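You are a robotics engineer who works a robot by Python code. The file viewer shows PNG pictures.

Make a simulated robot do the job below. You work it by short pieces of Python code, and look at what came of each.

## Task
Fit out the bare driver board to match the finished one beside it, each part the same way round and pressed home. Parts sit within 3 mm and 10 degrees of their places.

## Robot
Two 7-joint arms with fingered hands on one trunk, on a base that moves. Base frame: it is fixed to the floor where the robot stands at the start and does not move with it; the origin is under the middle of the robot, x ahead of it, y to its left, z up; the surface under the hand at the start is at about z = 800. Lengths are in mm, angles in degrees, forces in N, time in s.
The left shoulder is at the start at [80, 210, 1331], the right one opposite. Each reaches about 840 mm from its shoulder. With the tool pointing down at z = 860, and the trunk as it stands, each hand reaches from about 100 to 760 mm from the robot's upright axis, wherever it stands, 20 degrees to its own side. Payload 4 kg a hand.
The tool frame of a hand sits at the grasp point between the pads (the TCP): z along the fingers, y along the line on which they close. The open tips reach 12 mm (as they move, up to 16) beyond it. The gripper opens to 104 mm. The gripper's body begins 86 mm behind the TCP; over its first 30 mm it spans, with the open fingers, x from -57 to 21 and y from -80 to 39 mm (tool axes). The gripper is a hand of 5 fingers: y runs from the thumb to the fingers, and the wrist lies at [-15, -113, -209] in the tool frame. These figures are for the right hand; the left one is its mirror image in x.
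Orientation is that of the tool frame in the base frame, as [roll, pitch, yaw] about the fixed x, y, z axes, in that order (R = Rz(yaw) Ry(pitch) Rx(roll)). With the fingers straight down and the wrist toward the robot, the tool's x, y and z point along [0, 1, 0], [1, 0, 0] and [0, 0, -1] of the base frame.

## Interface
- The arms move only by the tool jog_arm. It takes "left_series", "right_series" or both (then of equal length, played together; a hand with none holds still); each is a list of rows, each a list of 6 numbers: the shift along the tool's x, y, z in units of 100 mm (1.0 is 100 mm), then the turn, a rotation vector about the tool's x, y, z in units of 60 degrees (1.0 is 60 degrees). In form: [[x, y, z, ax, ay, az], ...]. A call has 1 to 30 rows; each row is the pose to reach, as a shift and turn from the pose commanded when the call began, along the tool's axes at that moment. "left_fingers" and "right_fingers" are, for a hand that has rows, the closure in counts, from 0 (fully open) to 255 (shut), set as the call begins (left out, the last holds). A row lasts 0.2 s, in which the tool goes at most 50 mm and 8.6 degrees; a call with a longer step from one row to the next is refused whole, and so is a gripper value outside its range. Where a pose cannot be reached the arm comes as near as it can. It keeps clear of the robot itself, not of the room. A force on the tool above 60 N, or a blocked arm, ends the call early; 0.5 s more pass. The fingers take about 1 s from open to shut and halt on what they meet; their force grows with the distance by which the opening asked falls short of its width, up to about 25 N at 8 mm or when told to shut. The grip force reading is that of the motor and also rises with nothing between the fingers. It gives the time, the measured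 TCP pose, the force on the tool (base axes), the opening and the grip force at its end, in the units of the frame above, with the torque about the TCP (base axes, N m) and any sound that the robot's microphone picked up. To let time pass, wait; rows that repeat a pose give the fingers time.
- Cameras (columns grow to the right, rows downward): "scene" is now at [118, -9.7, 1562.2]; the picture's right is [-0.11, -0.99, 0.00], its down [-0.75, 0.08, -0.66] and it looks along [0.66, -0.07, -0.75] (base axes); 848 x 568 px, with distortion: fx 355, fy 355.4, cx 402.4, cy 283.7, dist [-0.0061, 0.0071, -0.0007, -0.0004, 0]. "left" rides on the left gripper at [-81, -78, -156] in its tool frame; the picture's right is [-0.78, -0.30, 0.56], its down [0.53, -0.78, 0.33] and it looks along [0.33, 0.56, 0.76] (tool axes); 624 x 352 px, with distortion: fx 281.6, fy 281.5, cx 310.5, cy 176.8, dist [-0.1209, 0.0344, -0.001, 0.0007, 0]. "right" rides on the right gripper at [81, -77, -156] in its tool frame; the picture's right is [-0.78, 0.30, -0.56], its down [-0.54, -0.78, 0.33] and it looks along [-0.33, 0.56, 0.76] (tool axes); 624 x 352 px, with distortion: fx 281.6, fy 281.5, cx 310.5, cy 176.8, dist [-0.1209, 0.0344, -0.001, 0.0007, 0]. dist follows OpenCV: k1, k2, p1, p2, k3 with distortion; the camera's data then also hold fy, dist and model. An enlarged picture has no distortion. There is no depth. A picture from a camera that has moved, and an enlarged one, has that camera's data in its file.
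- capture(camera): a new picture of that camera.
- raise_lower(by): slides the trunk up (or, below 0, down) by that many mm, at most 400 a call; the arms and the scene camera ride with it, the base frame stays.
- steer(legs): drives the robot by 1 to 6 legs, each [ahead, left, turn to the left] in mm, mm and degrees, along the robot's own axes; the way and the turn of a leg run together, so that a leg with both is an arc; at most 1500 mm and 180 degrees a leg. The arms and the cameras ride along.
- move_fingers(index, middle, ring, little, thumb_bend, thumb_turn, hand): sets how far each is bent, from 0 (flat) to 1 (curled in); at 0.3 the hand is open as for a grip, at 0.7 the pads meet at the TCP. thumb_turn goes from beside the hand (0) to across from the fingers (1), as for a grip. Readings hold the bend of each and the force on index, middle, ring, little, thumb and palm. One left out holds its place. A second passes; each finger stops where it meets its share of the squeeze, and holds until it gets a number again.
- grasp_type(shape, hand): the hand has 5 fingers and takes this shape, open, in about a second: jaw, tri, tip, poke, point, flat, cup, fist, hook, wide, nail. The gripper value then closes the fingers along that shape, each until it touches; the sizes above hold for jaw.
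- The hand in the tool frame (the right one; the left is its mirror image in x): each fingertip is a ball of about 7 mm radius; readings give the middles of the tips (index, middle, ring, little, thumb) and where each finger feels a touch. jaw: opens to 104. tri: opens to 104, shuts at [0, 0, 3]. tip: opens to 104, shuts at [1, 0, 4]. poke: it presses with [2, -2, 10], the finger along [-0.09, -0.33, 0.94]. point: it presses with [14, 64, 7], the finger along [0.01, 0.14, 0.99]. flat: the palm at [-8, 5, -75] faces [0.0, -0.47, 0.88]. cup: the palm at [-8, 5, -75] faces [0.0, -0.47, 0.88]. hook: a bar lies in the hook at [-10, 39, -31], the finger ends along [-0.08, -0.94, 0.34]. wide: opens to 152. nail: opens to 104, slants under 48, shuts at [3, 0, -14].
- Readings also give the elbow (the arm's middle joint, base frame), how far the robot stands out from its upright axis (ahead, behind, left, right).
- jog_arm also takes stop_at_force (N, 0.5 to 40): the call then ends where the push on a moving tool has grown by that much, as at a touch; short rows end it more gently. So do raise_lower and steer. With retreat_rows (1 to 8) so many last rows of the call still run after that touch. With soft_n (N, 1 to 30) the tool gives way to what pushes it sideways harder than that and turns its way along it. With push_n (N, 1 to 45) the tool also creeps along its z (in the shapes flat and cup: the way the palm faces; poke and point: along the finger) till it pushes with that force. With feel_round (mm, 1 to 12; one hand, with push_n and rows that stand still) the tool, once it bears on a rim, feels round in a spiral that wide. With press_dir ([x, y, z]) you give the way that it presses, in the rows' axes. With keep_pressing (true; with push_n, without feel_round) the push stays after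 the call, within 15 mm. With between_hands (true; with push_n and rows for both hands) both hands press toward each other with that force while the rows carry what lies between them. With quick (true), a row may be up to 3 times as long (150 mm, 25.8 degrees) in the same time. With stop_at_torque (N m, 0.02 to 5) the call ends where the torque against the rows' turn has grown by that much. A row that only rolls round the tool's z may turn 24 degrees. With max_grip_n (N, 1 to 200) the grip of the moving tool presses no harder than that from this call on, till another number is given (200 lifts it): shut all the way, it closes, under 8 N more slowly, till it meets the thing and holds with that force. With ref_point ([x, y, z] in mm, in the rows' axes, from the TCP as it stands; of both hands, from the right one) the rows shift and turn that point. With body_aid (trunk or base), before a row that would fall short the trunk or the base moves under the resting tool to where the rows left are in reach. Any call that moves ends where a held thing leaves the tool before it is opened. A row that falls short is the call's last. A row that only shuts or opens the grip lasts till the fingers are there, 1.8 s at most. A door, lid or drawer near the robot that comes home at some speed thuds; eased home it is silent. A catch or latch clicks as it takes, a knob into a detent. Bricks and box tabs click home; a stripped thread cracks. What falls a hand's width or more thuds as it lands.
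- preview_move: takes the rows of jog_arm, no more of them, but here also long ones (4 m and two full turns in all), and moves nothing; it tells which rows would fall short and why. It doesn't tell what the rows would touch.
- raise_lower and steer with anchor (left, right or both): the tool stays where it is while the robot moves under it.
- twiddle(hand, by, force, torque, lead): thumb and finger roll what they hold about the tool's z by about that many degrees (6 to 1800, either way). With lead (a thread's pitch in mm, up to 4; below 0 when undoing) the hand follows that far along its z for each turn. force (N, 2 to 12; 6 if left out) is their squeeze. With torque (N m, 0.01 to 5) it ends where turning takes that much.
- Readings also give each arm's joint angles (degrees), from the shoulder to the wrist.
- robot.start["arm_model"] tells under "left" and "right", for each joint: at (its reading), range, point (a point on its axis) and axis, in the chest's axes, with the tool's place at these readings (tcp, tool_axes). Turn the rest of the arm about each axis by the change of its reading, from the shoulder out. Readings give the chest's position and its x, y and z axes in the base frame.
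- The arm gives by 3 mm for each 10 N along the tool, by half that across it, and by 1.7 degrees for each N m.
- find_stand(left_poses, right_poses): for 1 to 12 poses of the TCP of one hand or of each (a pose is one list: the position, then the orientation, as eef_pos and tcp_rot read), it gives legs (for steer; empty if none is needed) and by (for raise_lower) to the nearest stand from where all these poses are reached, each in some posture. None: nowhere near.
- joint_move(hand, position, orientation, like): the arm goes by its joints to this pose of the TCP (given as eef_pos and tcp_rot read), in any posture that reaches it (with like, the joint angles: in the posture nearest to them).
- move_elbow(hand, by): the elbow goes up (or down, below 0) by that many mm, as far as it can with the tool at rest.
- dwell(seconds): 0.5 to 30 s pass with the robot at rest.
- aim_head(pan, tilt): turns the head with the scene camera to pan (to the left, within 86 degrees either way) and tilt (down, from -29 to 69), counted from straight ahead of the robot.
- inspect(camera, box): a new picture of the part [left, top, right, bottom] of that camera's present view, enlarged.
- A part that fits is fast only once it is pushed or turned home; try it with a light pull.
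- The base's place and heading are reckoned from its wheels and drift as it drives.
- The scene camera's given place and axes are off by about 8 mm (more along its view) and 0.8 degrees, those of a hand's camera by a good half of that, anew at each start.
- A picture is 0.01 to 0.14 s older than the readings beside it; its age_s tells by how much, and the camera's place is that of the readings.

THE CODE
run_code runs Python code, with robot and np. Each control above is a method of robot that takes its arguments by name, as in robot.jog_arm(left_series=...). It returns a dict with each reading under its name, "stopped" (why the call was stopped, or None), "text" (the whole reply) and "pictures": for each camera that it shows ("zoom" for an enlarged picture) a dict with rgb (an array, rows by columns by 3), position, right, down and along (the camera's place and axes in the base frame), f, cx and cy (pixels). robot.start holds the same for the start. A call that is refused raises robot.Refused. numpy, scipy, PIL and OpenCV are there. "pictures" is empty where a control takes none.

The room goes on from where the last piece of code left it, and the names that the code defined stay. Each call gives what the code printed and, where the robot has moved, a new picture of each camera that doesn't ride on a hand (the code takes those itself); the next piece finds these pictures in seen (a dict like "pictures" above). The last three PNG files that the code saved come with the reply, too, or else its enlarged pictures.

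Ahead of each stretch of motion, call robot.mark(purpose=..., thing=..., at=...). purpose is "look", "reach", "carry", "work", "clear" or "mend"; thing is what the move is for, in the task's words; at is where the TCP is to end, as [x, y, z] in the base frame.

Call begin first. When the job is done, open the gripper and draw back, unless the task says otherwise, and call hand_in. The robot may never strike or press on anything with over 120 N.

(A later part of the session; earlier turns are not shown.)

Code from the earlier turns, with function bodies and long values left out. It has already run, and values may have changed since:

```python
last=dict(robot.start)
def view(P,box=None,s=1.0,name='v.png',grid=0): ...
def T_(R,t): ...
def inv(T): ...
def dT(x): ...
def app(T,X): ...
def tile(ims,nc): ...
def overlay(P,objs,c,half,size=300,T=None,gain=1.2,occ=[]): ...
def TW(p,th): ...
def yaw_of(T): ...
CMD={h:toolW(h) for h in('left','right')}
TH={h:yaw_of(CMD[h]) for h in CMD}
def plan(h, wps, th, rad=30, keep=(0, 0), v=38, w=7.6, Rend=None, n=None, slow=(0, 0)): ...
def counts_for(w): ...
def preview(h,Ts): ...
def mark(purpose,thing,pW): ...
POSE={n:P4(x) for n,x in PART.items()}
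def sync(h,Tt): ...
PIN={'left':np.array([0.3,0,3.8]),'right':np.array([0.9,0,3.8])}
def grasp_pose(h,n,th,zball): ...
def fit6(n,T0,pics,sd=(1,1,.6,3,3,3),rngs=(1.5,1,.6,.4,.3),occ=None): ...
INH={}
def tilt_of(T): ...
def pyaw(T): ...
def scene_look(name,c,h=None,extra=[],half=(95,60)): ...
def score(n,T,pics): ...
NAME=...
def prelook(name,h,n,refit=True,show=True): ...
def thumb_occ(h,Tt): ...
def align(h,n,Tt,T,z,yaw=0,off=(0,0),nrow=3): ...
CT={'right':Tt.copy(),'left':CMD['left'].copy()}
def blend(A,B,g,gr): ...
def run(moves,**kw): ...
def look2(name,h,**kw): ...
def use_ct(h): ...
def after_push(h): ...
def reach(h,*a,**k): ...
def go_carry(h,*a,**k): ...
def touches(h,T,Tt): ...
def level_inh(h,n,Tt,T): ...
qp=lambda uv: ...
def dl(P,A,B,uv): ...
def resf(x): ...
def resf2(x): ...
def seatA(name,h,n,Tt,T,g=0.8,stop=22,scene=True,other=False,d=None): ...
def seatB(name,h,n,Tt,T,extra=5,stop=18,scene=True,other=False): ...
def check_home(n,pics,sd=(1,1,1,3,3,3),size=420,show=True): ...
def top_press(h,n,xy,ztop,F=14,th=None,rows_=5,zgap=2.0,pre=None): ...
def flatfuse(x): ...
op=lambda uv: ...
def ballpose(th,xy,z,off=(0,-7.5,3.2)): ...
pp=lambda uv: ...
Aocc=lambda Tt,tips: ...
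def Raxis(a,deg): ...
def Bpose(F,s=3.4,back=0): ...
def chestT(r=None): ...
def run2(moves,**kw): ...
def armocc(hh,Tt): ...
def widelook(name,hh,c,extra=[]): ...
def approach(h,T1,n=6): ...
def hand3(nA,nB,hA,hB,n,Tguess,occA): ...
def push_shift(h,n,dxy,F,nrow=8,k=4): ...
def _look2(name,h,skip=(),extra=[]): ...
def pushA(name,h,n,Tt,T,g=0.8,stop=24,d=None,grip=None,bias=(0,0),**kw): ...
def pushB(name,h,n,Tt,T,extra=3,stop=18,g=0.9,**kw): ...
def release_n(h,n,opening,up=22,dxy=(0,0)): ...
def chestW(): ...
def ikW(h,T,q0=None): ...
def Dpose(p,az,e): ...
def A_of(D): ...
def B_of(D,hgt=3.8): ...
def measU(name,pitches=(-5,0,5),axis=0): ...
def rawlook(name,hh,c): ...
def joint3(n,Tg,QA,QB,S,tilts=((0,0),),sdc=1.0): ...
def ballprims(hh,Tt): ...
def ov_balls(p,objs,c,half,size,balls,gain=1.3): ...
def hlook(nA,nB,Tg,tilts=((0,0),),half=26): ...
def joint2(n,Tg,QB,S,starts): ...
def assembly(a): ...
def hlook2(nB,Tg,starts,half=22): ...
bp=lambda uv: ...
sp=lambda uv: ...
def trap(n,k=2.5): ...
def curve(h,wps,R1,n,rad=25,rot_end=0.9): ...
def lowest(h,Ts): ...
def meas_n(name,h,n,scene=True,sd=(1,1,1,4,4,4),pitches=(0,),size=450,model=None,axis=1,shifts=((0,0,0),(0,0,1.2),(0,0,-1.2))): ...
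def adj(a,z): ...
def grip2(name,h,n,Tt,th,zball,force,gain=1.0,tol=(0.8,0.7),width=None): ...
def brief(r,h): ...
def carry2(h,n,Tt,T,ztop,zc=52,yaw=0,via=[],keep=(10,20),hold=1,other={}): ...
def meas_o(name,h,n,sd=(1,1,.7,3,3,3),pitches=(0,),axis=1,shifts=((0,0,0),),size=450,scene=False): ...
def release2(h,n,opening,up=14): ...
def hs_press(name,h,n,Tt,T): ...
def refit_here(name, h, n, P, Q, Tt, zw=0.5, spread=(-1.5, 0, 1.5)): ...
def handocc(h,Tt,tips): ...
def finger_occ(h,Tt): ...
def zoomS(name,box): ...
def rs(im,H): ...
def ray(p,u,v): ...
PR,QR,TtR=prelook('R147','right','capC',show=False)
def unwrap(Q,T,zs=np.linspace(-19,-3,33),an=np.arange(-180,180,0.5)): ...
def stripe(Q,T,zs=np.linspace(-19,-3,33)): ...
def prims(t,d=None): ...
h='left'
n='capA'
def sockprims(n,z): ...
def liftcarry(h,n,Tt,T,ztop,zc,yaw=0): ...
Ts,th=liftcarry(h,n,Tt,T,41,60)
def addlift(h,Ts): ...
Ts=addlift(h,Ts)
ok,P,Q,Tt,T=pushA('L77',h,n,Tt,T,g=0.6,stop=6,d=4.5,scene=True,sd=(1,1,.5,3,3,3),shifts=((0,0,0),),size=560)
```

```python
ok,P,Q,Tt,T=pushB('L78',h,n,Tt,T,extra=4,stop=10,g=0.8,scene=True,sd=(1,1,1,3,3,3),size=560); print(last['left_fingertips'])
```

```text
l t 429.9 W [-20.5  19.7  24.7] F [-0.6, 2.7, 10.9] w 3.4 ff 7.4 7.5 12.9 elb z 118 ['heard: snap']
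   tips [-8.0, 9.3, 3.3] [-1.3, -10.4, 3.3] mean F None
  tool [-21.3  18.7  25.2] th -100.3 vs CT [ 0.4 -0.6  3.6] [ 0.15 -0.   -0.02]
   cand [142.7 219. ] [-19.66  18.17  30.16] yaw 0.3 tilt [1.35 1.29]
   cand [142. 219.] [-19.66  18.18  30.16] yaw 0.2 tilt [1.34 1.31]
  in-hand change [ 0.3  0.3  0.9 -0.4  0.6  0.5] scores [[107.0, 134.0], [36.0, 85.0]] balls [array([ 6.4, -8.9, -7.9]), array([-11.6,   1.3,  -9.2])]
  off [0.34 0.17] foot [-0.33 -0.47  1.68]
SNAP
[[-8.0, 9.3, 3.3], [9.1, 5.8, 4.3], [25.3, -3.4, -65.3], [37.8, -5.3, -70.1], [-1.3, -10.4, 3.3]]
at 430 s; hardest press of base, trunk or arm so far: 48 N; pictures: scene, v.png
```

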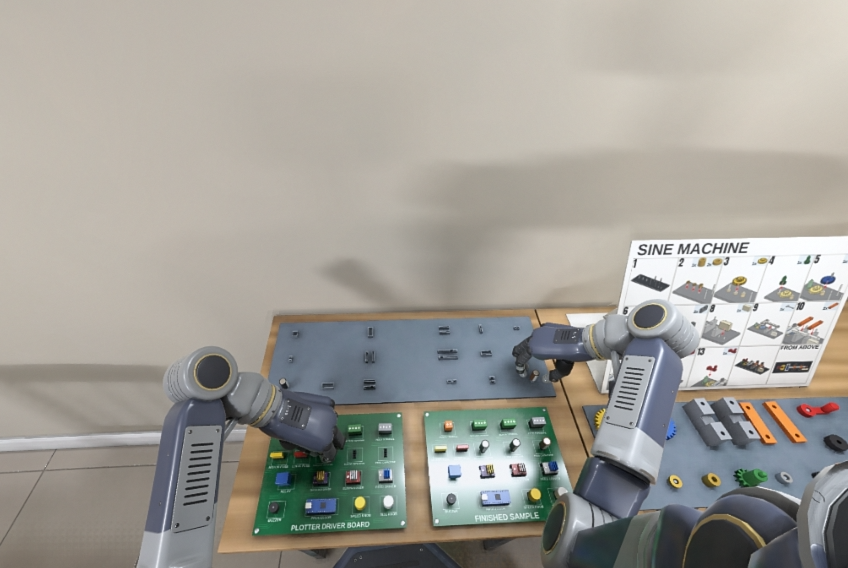

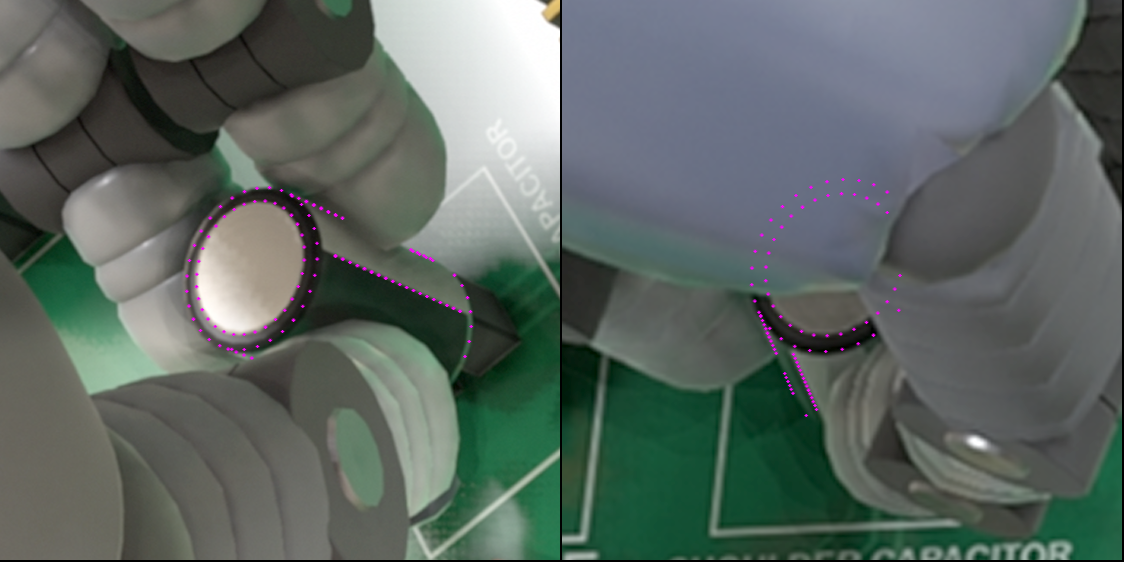

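```python
r=release2(h,n,24,up=22)
P,Q,Tt=look2('L79',h); Q['occ']=finger_occ(h,Tt); S=scene_look('SL79',np.array([-20,10,0.]),h)
Tc=check_home(n,[Q,S])
def clear_cyl(hh,Tt,c,ztop,r=6.4):
    best=1e9
    for _,p,rad in handocc(hh,Tt,last[hh+'_fingertips'])[0][1]:
        q=app(Tt,p); d=np.hypot(max(0,np.linalg.norm(q[:2]-c)-r),max(0,q[2]-ztop))-rad; best=min(best,d)
    return best
print('left placing capB vs capA',clear_cyl('left',TW([31,18,24],-95),np.array([-20,18.]),31))
print('left placing capB vs capC',clear_cyl('left',TW([31,18,24],-95),np.array([84,18.]),31))
print('right placing capC vs capB',clear_cyl('right',TW([85,18,24],68),np.array([32,18.]),31))
```

```text
l t 431.2 W [-21.6  18.8  48.2] F [-0.7, 0.3, 0.5] w 22.9 ff 0.0 0.1 0.0 elb z 124 
  tool [-22.   18.6  48.5] th -100.3 vs CT [-0.4 -0.7  0. ] [0.04 0.03 0.05]
  home check capA [-0.04 -0.13 -0.32 -0.3   0.06  0.03] [[127.0, 162.0], [98.0, 121.0]]
left placing capB vs capA 4.33642742422893
left placing capB vs capC 6.689648414075682
right placing capC vs capB 5.541460169329474
at 431 s; hardest press of base, trunk or arm so far: 48 N; pictures: scene, v.png
```

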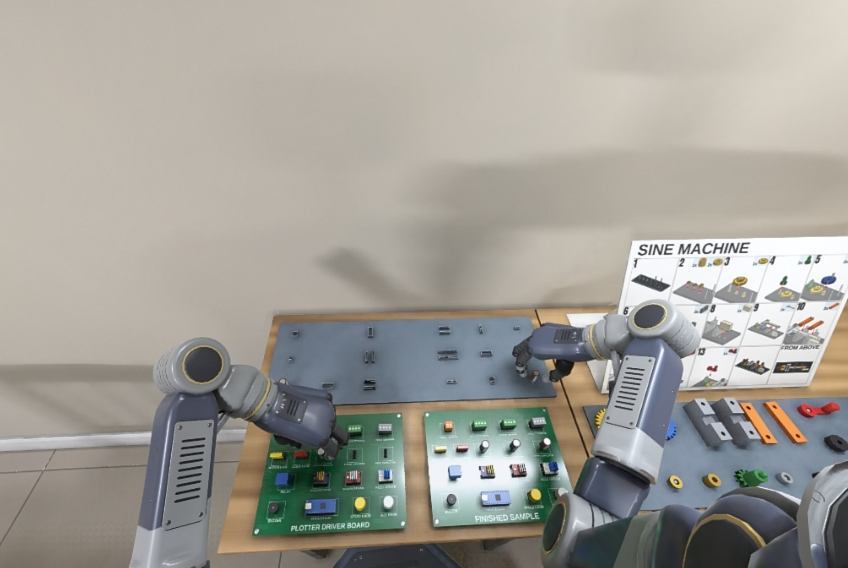

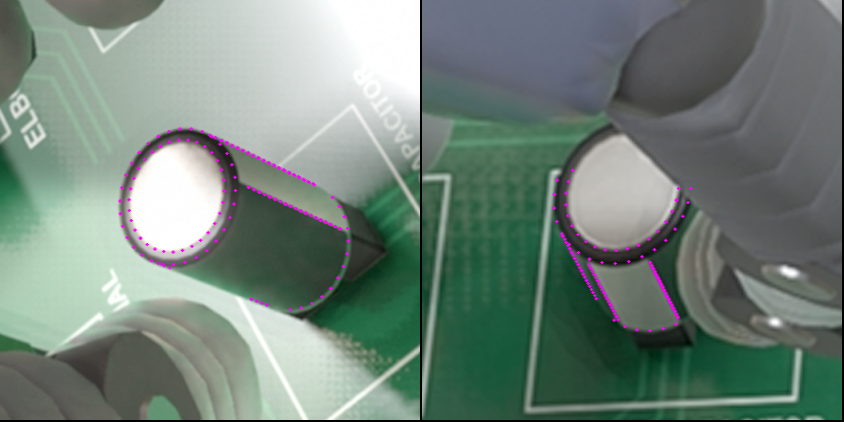

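```python
sync('right',TtR); CT['right']=blend(CT['right'],TtR,.7,.7); G=grasp_pose('right','capC',60,18.0)
TsR=[blend(TtR,G,.3,.3),blend(TtR,G,.7,.7),G]
print((G[:3,3]-TtR[:3,3]).round(2))
use_ct('left'); G=grasp_pose('left','capB',5,18.0); p0=CMD['left'][:3,3]; p1=G[:3,3]
TsL=plan('left',[[p0[0],p0[1],60],[p1[0],p1[1],64],p1],5,rad=18,keep=(8,22),slow=(0,12)); print(len(TsL),preview('left',TsL)[:100],lowest('left',TsL))
print(np.array([np.r_[t[:3,3],yaw_of(t)] for t in TsL]).round(1))
```

```text
[ 0.16 -2.1   1.86]
20 every row is in reach
left fingertips at the last pose, as now bent (base frame): [[806.0, 191.0, 82 wrist 230 cam 177 base 107
[[ -22.4   19.9   55.5 -100.3]
 [ -25.7   24.9   58.5  -96.3]
 [ -31.1   33.1   60.1  -89.8]
 [ -36.8   41.8   60.7  -83. ]
 [ -42.6   50.5   61.   -76.1]
 [ -48.4   59.2   61.3  -69.3]
 [ -54.1   68.    61.6  -62.5]
 [ -59.9   76.7   61.8  -55.7]
 [ -65.7   85.4   62.1  -48.8]
 [ -71.4   94.1   62.4  -42. ]
 [ -77.2  102.9   62.7  -35.2]
 [ -83.   111.6   63.   -28.3]
 [ -88.7  120.3   63.2  -21.5]
 [ -94.5  129.    62.9  -14.7]
 [-100.   137.4   60.1   -7.9]
 [-103.8  143.2   52.6   -1. ]
 [-104.5  144.2   39.1    5. ]
 [-104.5  144.2   27.7    5. ]
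 [-104.5  144.2   23.     5. ]
 [-104.5  144.2   21.5    5. ]]
at 431 s; hardest press of base, trunk or arm so far: 48 N; pictures: scene
```

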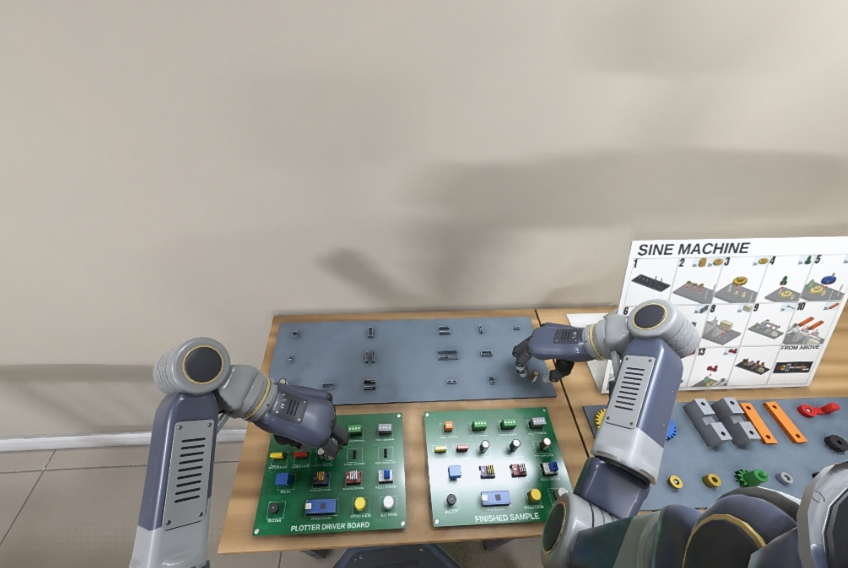

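```python
mark('reach','elbow capacitor',TsL[-1][:3,3])
r=run2({'right':(TsR,None),'left':(TsL+[TsL[-1]],counts_for(27))})
PR,QR,TtR=prelook('R148','right','capC',refit=False,show=False)
PL,QL,TtL=prelook('L80','left','capB',show=False)
view(tile([overlay(q,[(POSE[k],prims('caps'))],POSE[k][:3,3]-[0,0,8],25,size=560,gain=1.3,occ=q['occ']) for q,k in((QL,'capB'),(QR,'capC'))],2))
```

```text
r t 435.6 W [375.4 143.5  20.8] F [-0.6, 0.0, -0.7] w 24.9 ff 0.0 0.1 0.1 elb z 122 
l t 435.6 W [-103.9  145.7   20.9] F [-0.5, -0.3, 0.6] w 25.1 ff 0.0 0.0 0.0 elb z 118 
  tool [375.3 143.2  21. ] th 60.0 vs CT [-0.4 -0.8 -0.6] [-0.32  0.04 -0.01]
  pinch centre in part [-0.37 -0.96 -7.23] tips [9.2, 19.3, 3.9] [0.0, -21.1, 2.9]
  tool [-103.5  144.8   21.1] th 4.8 vs CT [ 1.   0.7 -0.4] [ 0.2  -0.13 -0.23]
  refit d [-0.01 -0.02  0.36] inl 0.98 n 177
  pinch centre in part [ 0.7  -1.02 -6.83] tips [-9.0, 20.0, 4.1] [0.0, -21.0, 2.4]
at 436 s; hardest press of base, trunk or arm so far: 48 N; pictures: scene, t.png, v.png
```

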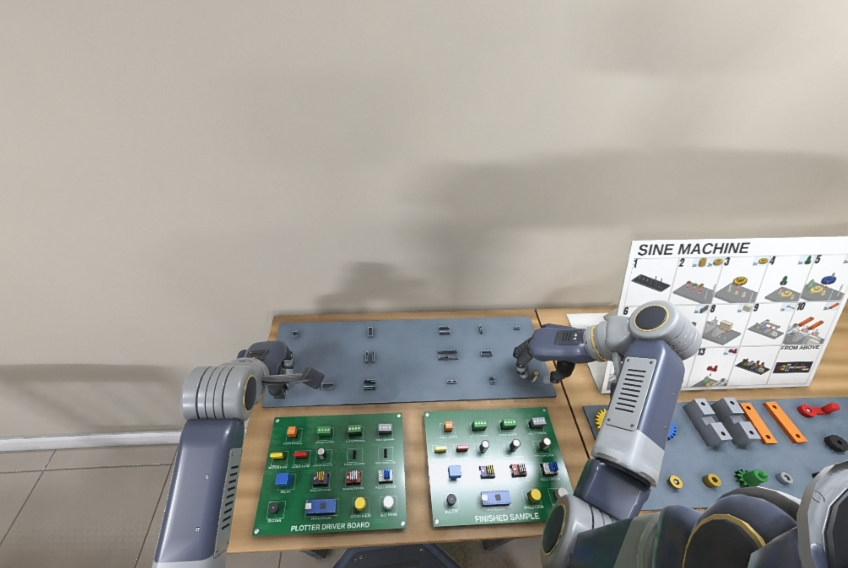

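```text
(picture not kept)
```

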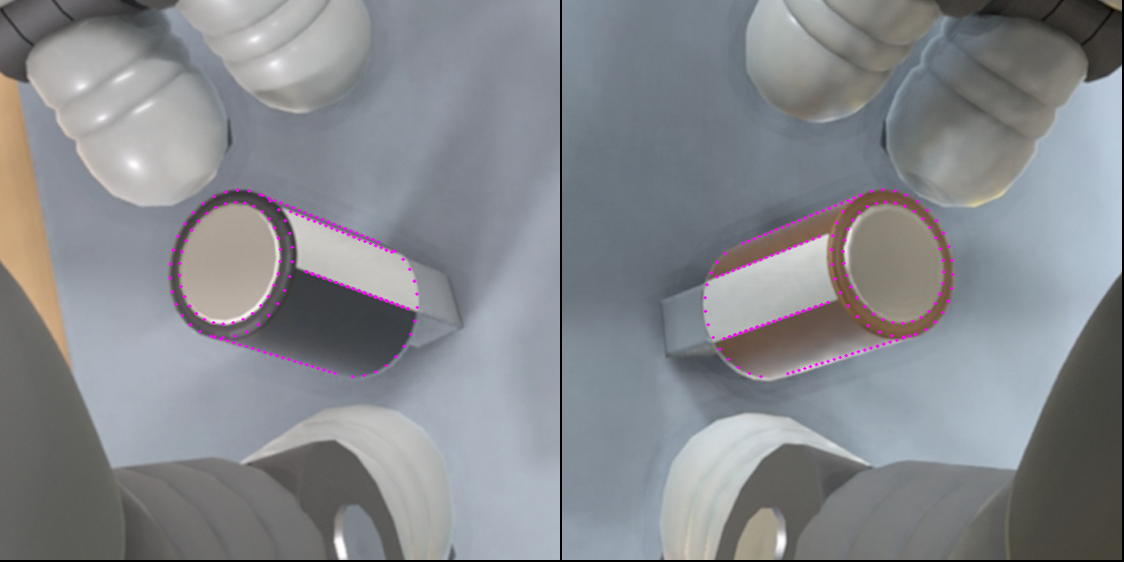

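```python
PIN['left']=np.array([-0.1,0.6,3.5]); PIN['right']=np.array([-0.3,0.7,3.5]); mv={}
for hh,k,Tx,thh in(('left','capB',TtL,5),('right','capC',TtR,60)):
    sync(hh,Tx); CT[hh]=blend(CT[hh],Tx,.7,.7); G=grasp_pose(hh,k,thh,17.8); G[:3,3]=Tx[:3,3]+0.75*(G[:3,3]-Tx[:3,3]); print(hh,(G[:3,3]-Tx[:3,3]).round(2)); mv[hh]=([blend(Tx,G,.6,.6),G],None)
mark('reach','elbow capacitor and feed capacitor',mv['right'][0][-1][:3,3]); r=run2(mv)
PR,QR,TtR=prelook('R149','right','capC',refit=False,show=False)
PL,QL,TtL=prelook('L81','left','capB',refit=False,show=False)
for hh,k,Tx in(('left','capB',TtL),('right','capC',TtR)): print(hh,'part in tool',app(inv(Tx),app(POSE[k],[0,0,-7])).round(2))
```

```text
left [-1.3  -0.27  0.13]
right [0.07 1.25 0.23]
l t 436.3 W [-103.2  145.8   22.2] F [0.2, -0.3, -0.1] w 25.1 ff 0.0 0.0 0.0 elb z 118 
r t 436.3 W [377.1 145.8  20.4] F [-0.1, 0.3, 0.3] w 24.9 ff 0.1 0.0 0.1 elb z 125 
  tool [375.9 144.9  20.8] th 60.0 vs CT [ 0.5  0.3 -0.5] [ 0.12  0.12 -0.04]
  pinch centre in part [ 0.53  0.08 -7.42] tips [9.2, 19.3, 3.9] [0.0, -21.1, 2.9]
  tool [-104.5  144.7   21.8] th 4.8 vs CT [0.5 0.2 0.5] [ 0.12 -0.13 -0.29]
  pinch centre in part [ 0.18 -0.75 -6.19] tips [-9.0, 20.0, 4.1] [0.0, -21.0, 2.4]
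left part in tool [0.66 0.48 4.31]
right part in tool [0.03 1.12 3.08]
at 436 s; hardest press of base, trunk or arm so far: 48 N; pictures: scene, t.png
```

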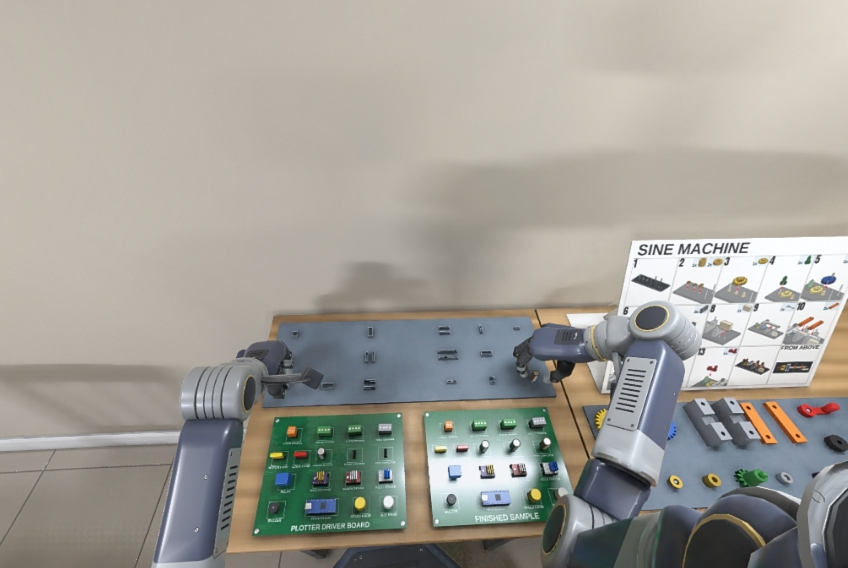

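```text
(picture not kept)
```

```python
for hh,Tx in(('left',TtL),('right',TtR)): sync(hh,Tx); CT[hh]=blend(CT[hh],Tx,.7,.7)
r=run2({hh:([CMD[hh]],255) for hh in('left','right')},max_grip_n=11)
GR={}; ims=[]
for hh,k,nm in(('left','capB','L82'),('right','capC','R150')):
    P,Q,Tt=look2(nm,hh,skip=[k]); Q['occ']=thumb_occ(hh,Tt)
    T,x,info=fit6(k,POSE[k],[Q],sd=(1.5,1.5,.3,3,3,4),rngs=(1.5,1,.6,.4,.3)); print(k,'moved',x.round(1),np.round(score(k,T,[Q]))); touches(hh,T,Tt); print(last[hh+'_fingertips'])
    INH[hh]=inv(Tt)@T; GR[hh]=(Tt,T); ims.append(overlay(Q,[(T,prims('caps'))],T[:3,3]-[0,0,8],22,size=520,gain=1.3,occ=Q['occ']))
view(tile(ims,2))
```

```text
l t 437.8 W [-103.   145.8   21.8] F [-0.3, -0.4, 0.0] w 3.8 ff 3.1 5.4 7.4 elb z 118 
r t 437.8 W [377.2 145.8  20.3] F [0.4, -0.9, 0.7] w 3.5 ff 3.9 4.3 7.2 elb z 125 
  tool [-104.4  144.6   22. ] th 4.9 vs CT [0.2 0.  0.3] [ 0.17 -0.    0.05]
capB moved [1.2 0.3 0.1 0.2 2.  1.1] [113. 148.]
   touch [[3.6, -5.8, -6.1], [2.5, 4.4, -6.7], [-7.6, -0.5, -5.9]]
[[-9.8, 8.3, 4.4], [7.3, 9.1, 4.0], [25.5, -6.6, -59.7], [35.1, -8.4, -65.6], [0.4, -11.2, 2.7]]
  tool [376.1 145.1  20.4] th 59.9 vs CT [ 0.3  0.2 -0.5] [ 0.05  0.14 -0.07]
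capC moved [ -0.9   0.3   0.   -0.6  -4.5 -15.6] [ 84. 153.]
   touch [[-6.4, -2.9, -8.1], [-2.2, 6.0, -8.2], [5.2, -2.1, -8.8]]
[[9.1, 11.4, 3.2], [-8.9, 7.3, 4.8], [-25.4, -7.2, -58.7], [-36.0, -8.1, -65.8], [-0.6, -10.1, 3.0]]
at 438 s; hardest press of base, trunk or arm so far: 48 N; pictures: scene, v.png
```

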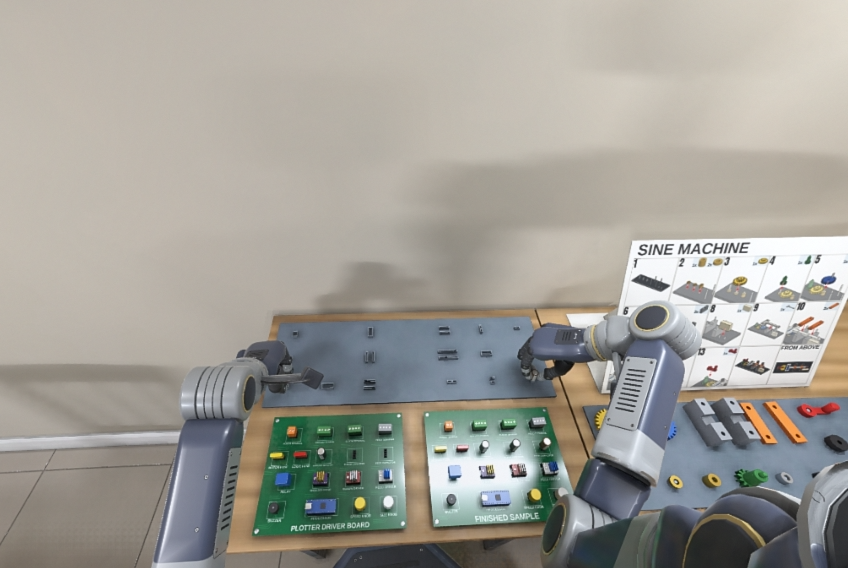

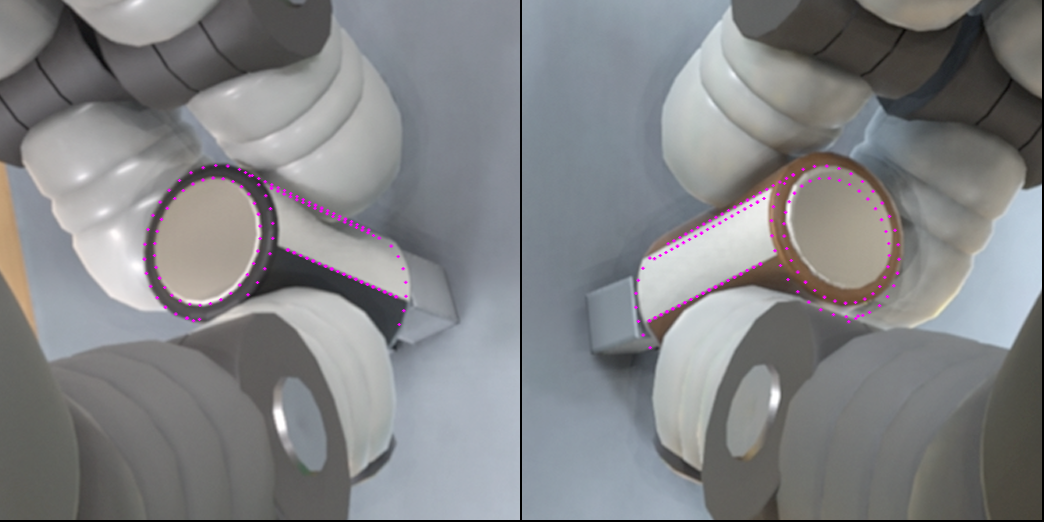

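```python
def refit_cap(k,T0,pics,sd=(1.5,1.5,.4,4,4,4),R=2.0):
    out=[]
    for dx in(-R,0,R):
        for dy in(-R,0,R):
            for lean in(0,1):
                D=dT(np.r_[dx,dy,0,-lean*np.degrees(dy/24),lean*np.degrees(dx/24),0.])
                T,x,info=fit6(k,T0@D,pics,sd=sd,rngs=(1.3,.8,.5,.3)); out.append((score(k,T,pics),T))
    out.sort(key=lambda o:-o[0][0])
    for s,T in out[:3]: print('   cand',np.round(s,1),T[:3,3].round(2),'yaw %.1f'%pyaw(T),'tilt',tilt_of(T).round(1),'foot',app(T,[0,0,-28.5]).round(2))
    return out[0][1]
Tt=GR['right'][0]; T=refit_cap('capC',POSE['capC'],[Q]); print(POSE['capC'][:3,3]); touches('right',T,Tt)
INH['right']=inv(Tt)@T; GR['right']=(Tt,T); view(overlay(Q,[(T,prims('caps'))],T[:3,3]-[0,0,8],22,size=600,gain=1.3,occ=Q['occ']))
```

```text
cand [130.4 155. ] [372.9  146.13  24.8 ] yaw -7.8 tilt [-4.6  1.5] foot [375.2  145.36  -3.6 ]
   cand [129.6 155. ] [372.89 146.12  24.8 ] yaw -7.6 tilt [-4.5  1.4] foot [375.14 145.44  -3.6 ]
   cand [129.5 155. ] [372.88 146.19  24.71] yaw -7.6 tilt [-4.5  1.4] foot [375.1  145.51  -3.7 ]
[374.9  145.46  24.71]
   touch [[-5.6, -2.2, -8.3], [-0.2, 6.1, -8.3], [6.0, -3.0, -9.0]]
at 438 s; hardest press of base, trunk or arm so far: 48 N; pictures: v.png
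```

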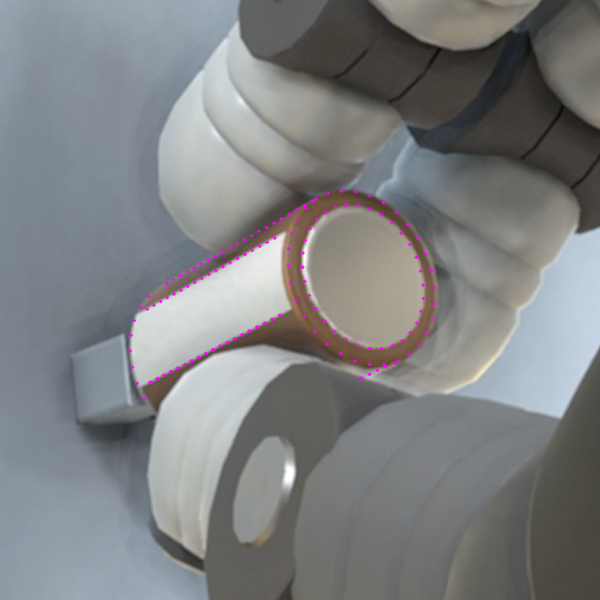

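```python
h='left'; n='capB'; Tt,T=GR['left']
Ts,th=liftcarry(h,n,Tt,T@dT(np.array([0.8,0,-0.4,0,1.5,6])),41.3,62); Ts=addlift(h,Ts)
print(np.array([np.r_[(t@INH[h])[:3,3],yaw_of(t)] for t in Ts]).round(1))
print('clear capA',min(clear_cyl(h,t,np.array([-20,18.]),31) for t in Ts), 'part vs capA',min(np.hypot(max(0,np.linalg.norm((t@INH[h])[:2,3]-[-20,18])-13),max(0,(t@INH[h])[2,3]-28.5-31)) for t in Ts))
```

```text
rows 19 th -92.6 wrist 232 cam 179 base 109 every row is in reach
[[-105.6  147.    24.9    4.8]
 [-105.6  147.    28.9    4.8]
 [-105.6  147.    35.9    4.8]
 [-105.6  147.1   48.4    3.6]
 [-103.2  145.1   61.9   -3.3]
 [ -94.2  136.9   68.5  -10.2]
 [ -83.7  127.3   69.4  -17.2]
 [ -73.2  117.7   69.   -24.1]
 [ -62.7  107.9   68.6  -31. ]
 [ -52.3   98.2   68.3  -37.9]
 [ -41.8   88.4   67.9  -44.8]
 [ -31.3   78.6   67.5  -51.7]
 [ -20.9   68.7   67.2  -58.6]
 [ -10.5   58.8   66.8  -65.6]
 [  -0.1   48.9   66.4  -72.5]
 [  10.2   39.    66.1  -79.4]
 [  20.5   29.1   64.9  -86.3]
 [  29.9   20.    58.8  -92.6]
 [  32.    18.    42.9  -92.6]
 [  32.    18.    41.3  -92.6]]
clear capA 18.25487442184793 part vs capA 24.69460760672171
at 438 s; hardest press of base, trunk or arm so far: 48 N; pictures: scene
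```

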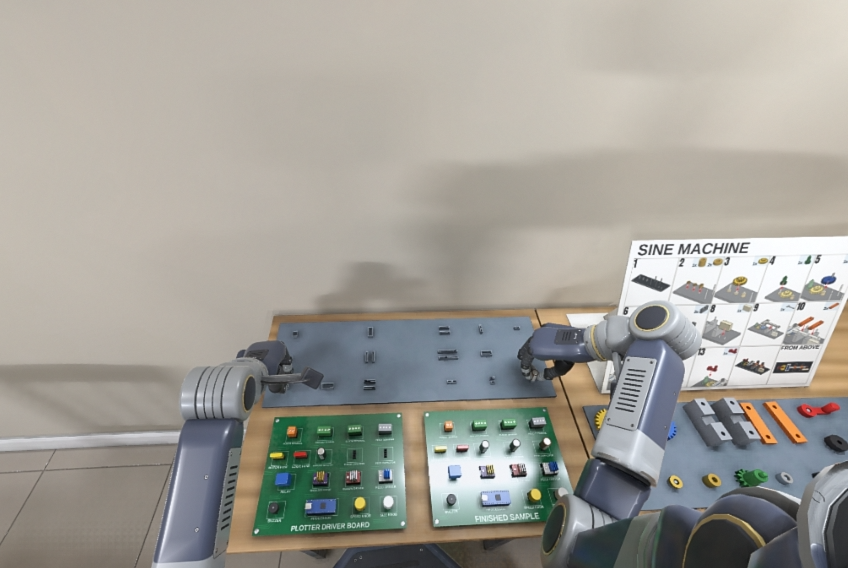

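```python
mark('carry',NAME[n],Ts[-1][:3,3]); r=run2({h:(Ts+[Ts[-1]],None)})
P,Q,Tt,T=meas_n('L83',h,n,scene=True,sd=(1,1,.5,3,3,3),shifts=((0,0,0),(1,0,0),(-1,0,0)),size=560); print(last['left_fingertips'])
```

```text
l t 442.2 W [29.7 17.4 39.7] F [-0.4, -0.6, -0.1] w 3.7 ff 3.2 5.1 7.4 elb z 119 
  tool [29.6 16.7 38.8] th -92.3 vs CT [ 0.  -0.4 -0.3] [-0.39  0.33  0.28]
   cand [163.6 230. ] [30.45 17.3  42.15] yaw -7.0 tilt [-2.21  2.79]
   cand [122.3 207. ] [31.39 18.07 40.63] yaw -7.1 tilt [-1.59  3.42]
  in-hand change [-1.6 -0.3  1.1 -2.2 -2.7 -7.4] scores [[102.0, 124.0], [62.0, 106.0]] balls [array([ 7.7, -8. , -7.5]), array([-12.1,  -1. ,  -6.3])]
  off [-1.55 -0.7 ] foot [-0.45 -2.09 13.7 ]
[[-8.3, 7.9, 4.0], [7.3, 9.1, 4.0], [25.0, -4.1, -65.5], [36.8, -5.2, -70.8], [0.4, -11.2, 2.7]]
at 442 s; hardest press of base, trunk or arm so far: 48 N; pictures: scene, v.png
```

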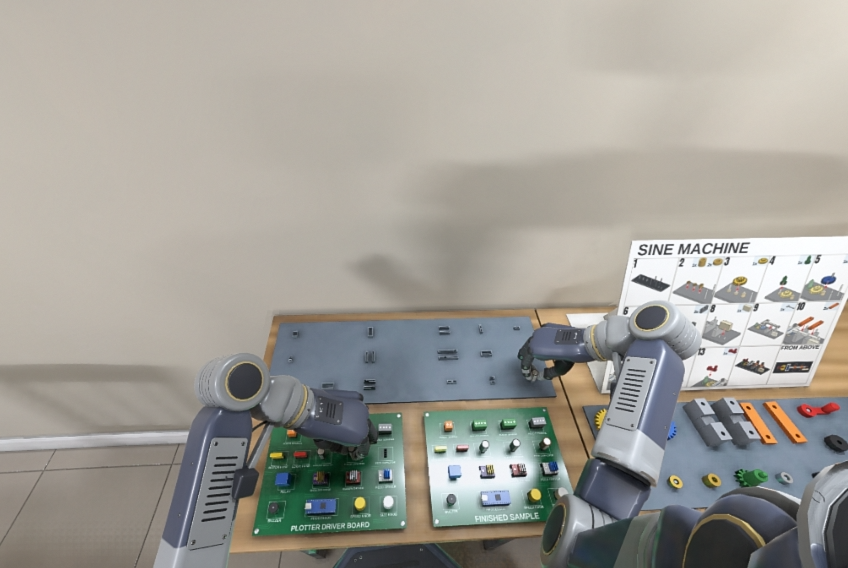

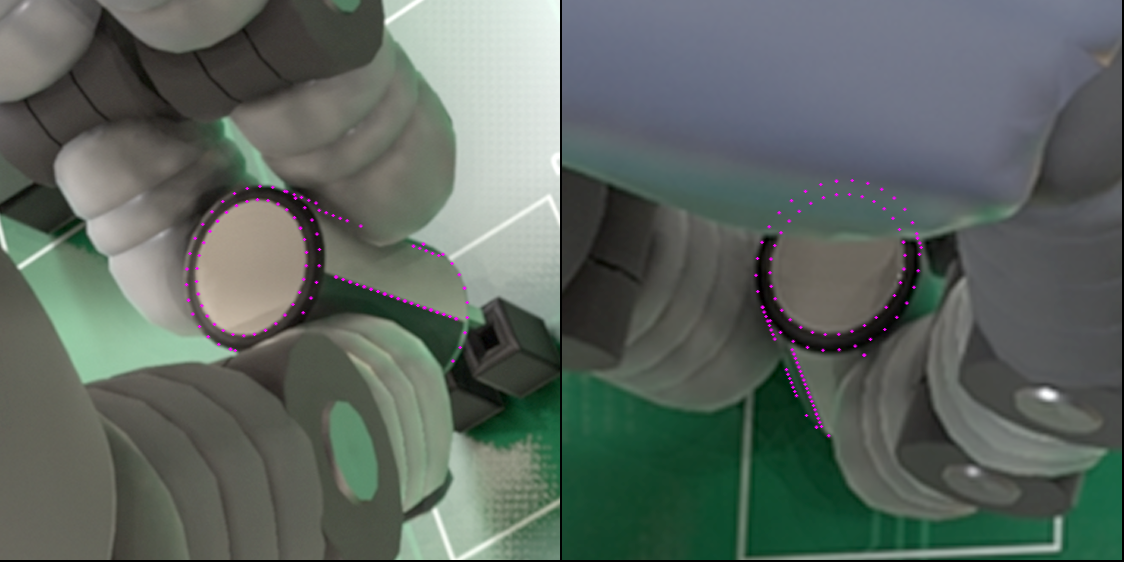

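```python
r=align(h,n,Tt,T,39.8,yaw=0)
P,Q,Tt,T=meas_n('L84',h,n,scene=True,sd=(1,1,.5,3,3,3),shifts=((0,0,0),(1,0,0),(-1,0,0)),size=560); print(last['left_fingertips'])
```

```text
l t 443.5 W [32.2 18.9 37.1] F [-0.7, 0.2, 0.4] w 3.9 ff 3.7 5.0 7.5 elb z 121 
  tool [31.2 17.6 36.7] th -85.1 vs CT [ 0.1 -0.1  0.1] [0.12 0.07 0.37]
   cand [159.2 236. ] [32.42 17.9  40.12] yaw 1.5 tilt [ 0.02 -0.75]
   cand [159. 236.] [32.42 17.89 40.13] yaw 1.5 tilt [ 0.02 -0.75]
  in-hand change [ 0.3 -0.3  0.1  0.4  0.2  1.4] scores [[105.0, 132.0], [54.0, 104.0]] balls [array([ 8.2, -8.8, -7.4]), array([-12.8,  -2.1,  -6.4])]
  off [ 0.42 -0.1 ] foot [ 0.41  0.27 11.62]
[[-9.2, 8.8, 3.9], [7.3, 9.1, 4.0], [25.0, -4.1, -65.5], [36.8, -5.2, -70.8], [-1.2, -11.7, 2.6]]
at 444 s; hardest press of base, trunk or arm so far: 48 N; pictures: scene, v.png
```

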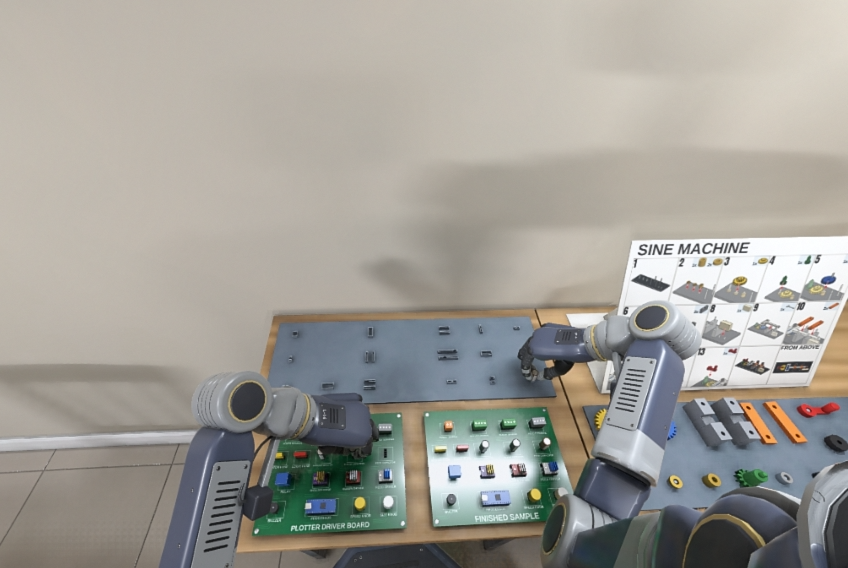

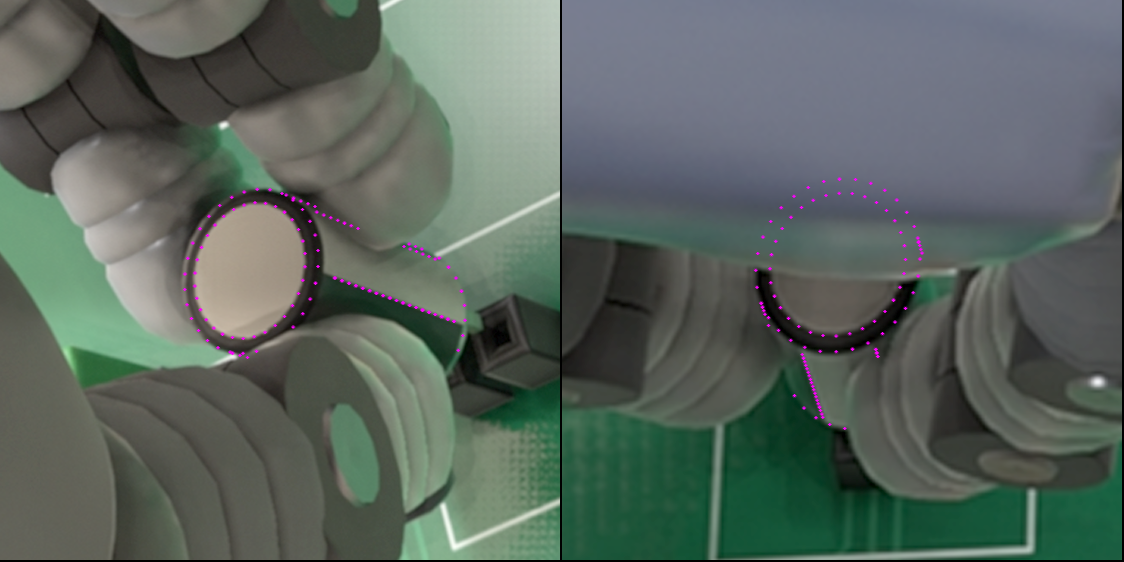

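```python
ok,P,Q,Tt,T=pushA('L85',h,n,Tt,T,g=0.6,stop=10,d=T[2,3]-30.5+4.5,scene=True,sd=(1,1,1,3,3,3),size=560); print(last['left_fingertips'])
```

```text
l t 445.6 W [32.  17.1 25.4] F [-2.2, 2.1, 6.5] w 4.5 ff 5.1 5.9 12.3 elb z 122 ['heard: snap']
  tool [31.2 17.5 25.8] th -85.2 vs CT [ 0.3 -0.   3.3] [ 0.02 -0.12 -0.03]
   cand [148.2 246. ] [33.25 18.6  30.33] yaw 0.5 tilt [3.02 1.15]
   cand [148. 246.] [33.24 18.6  30.33] yaw 0.5 tilt [3.01 1.16]
  in-hand change [ 0.8  0.9  1.  -1.9  3.1 -1. ] scores [[104.0, 135.0], [44.0, 111.0]] balls [array([ 8. , -9.3, -8.3]), array([-12.5,  -1.8,  -7.3])]
  off [1.25 0.6 ] foot [-0.25  0.02  1.88]
SNAP
[[-9.2, 8.8, 3.9], [9.5, 7.4, 4.9], [25.0, -4.1, -65.5], [36.8, -5.2, -70.8], [-0.1, -10.9, 1.8]]
at 446 s; hardest press of base, trunk or arm so far: 48 N; pictures: scene, v.png
```

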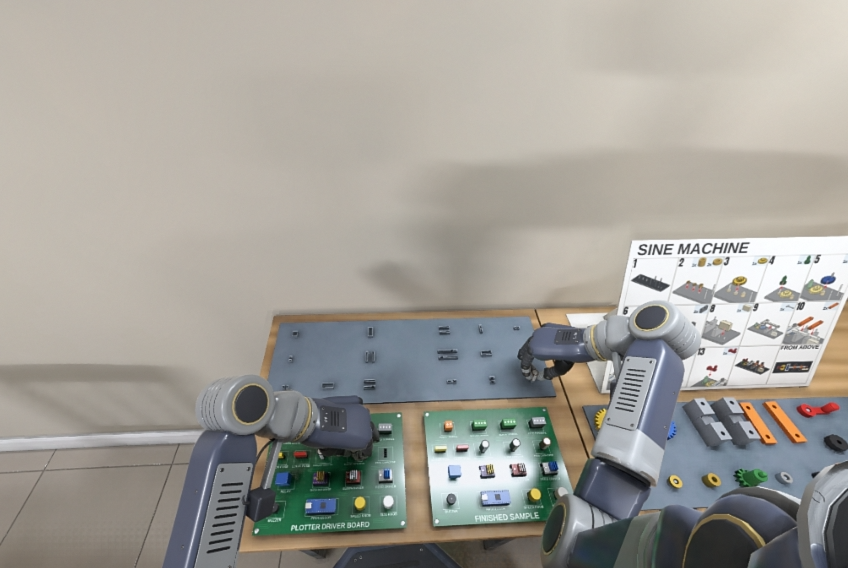

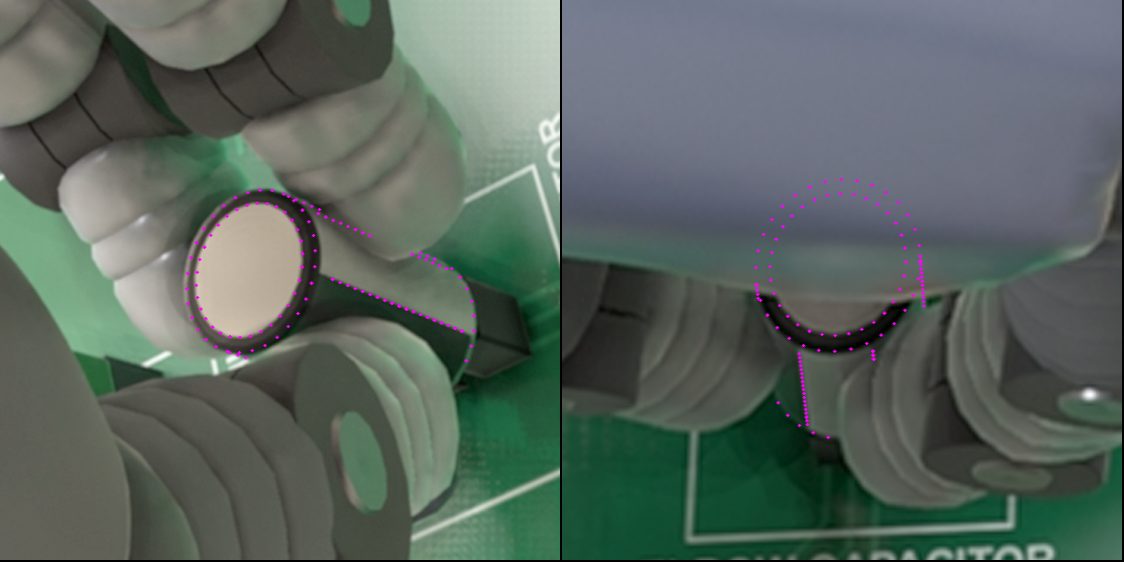

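```python
r=release2(h,n,20,up=22)
P,Q,Tt=look2('L86',h); Q['occ']=finger_occ(h,Tt); S=scene_look('SL86',np.array([20,10,0.]),h)
Tc=check_home(n,[Q,S])
```

```text
l t 446.8 W [32.4 16.2 47.2] F [0.4, -0.2, 0.8] w 20.0 ff 0.0 0.0 0.0 elb z 119 
  tool [31.8 16.3 47. ] th -85.2 vs CT [ 0.8 -1.2 -0.4] [ 0.03 -0.04 -0.05]
  home check capB [ 0.22  0.5  -0.25 -0.92  0.54  0.03] [[131.0, 150.0], [96.0, 136.0]]
at 447 s; hardest press of base, trunk or arm so far: 48 N; pictures: scene, v.png
```

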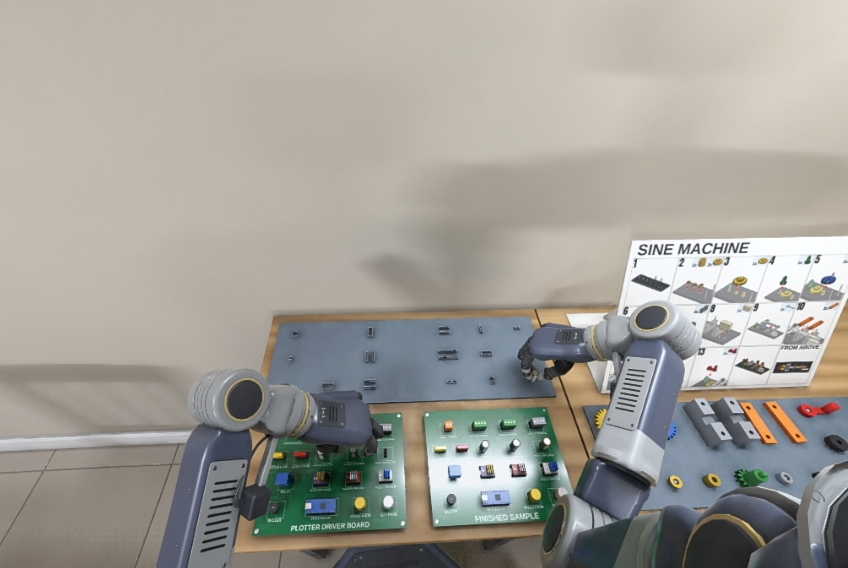

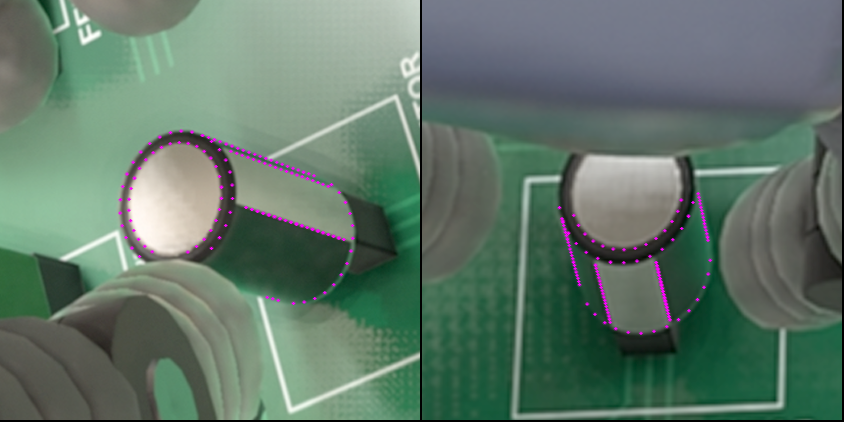

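```python
h='right'; n='capC'
P,Q,Tt=look2('R151',h,skip=[n]); Q['occ']=thumb_occ(h,Tt); T,x,info=fit6(n,Tt@INH[h],[Q],sd=(1,1,.2,2,2,3),rngs=(1,.6,.4,.3)); print(x.round(2),score(n,T,[Q]),last['right_fingertips'])
Ts,th=liftcarry(h,n,Tt,T,41.5,64)
ax=T[:3,2]; T0=CMD[h].copy(); up=[T_(T0[:3,:3],T0[:3,3]+np.r_[0.5*ax[:2],1]*z) for z in(1,5,12)]
Ts=up+[t for i,t in enumerate(Ts) if i>3 or t[2,3]>T0[2,3]+18]
print(np.array([np.r_[(t@INH[h])[:3,3],yaw_of(t)] for t in Ts]).round(1))
print('clear capB',min(clear_cyl(h,t,np.array([32,18.]),31) for t in Ts))
use_ct('left'); p0=CMD['left'][:3,3]
TsL=plan('left',[[p0[0],p0[1],85],[-190,0,150]],-80,rad=30,keep=(10,0),n=12); print(preview('left',TsL)[:22],lowest('left',TsL)); print(np.array([t[:3,3] for t in TsL]).round(0))
```

```text
tool [376.  145.   20.5] th 59.9 vs CT [ 0.1  0.  -0.2] [ 0.04  0.13 -0.05]
[ 0.23  0.23  0.03 -0.94  0.48  1.74] (np.float64(98.73749385749664), np.int64(125)) [[8.4, 10.0, 3.8], [-8.9, 7.3, 4.8], [-25.6, -5.2, -64.9], [-37.7, -5.2, -70.7], [0.2, -9.4, 3.3]]
  rows 14 th 66.0 wrist 231 cam 178 base 108 every row is in reach
[[373.  146.2  26.1  59.9]
 [372.9 146.3  30.1  59.9]
 [372.6 146.5  37.1  59.9]
 [373.  146.2  55.   60.1]
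 [349.3 135.7  74.   60.8]
 [315.5 120.7  73.3  61.4]
 [281.7 105.7  72.6  62.1]
 [247.9  90.7  72.   62.8]
 [214.1  75.7  71.3  63.4]
 [180.3  60.7  70.6  64.1]
 [146.5  45.7  69.9  64.8]
 [112.7  30.7  69.3  65.5]
 [ 84.7  18.3  57.2  66. ]
 [ 84.   18.   43.1  66. ]
 [ 84.   18.   41.5  66. ]]
clear capB 23.34672366849753
every row is in reach
 wrist 260 cam 204 base 137
[[  31.   17.   53.]
 [  30.   17.   69.]
 [  13.   16.   88.]
 [ -13.   14.   98.]
 [ -39.   12.  106.]
 [ -65.   10.  113.]
 [ -91.    8.  121.]
 [-118.    6.  129.]
 [-144.    4.  136.]
 [-169.    2.  144.]
 [-185.    0.  148.]
 [-190.    0.  150.]]
at 447 s; hardest press of base, trunk or arm so far: 48 N; pictures: scene, 3481_zoom.png, 3482_zoom.png, 3483_zoom.png
```

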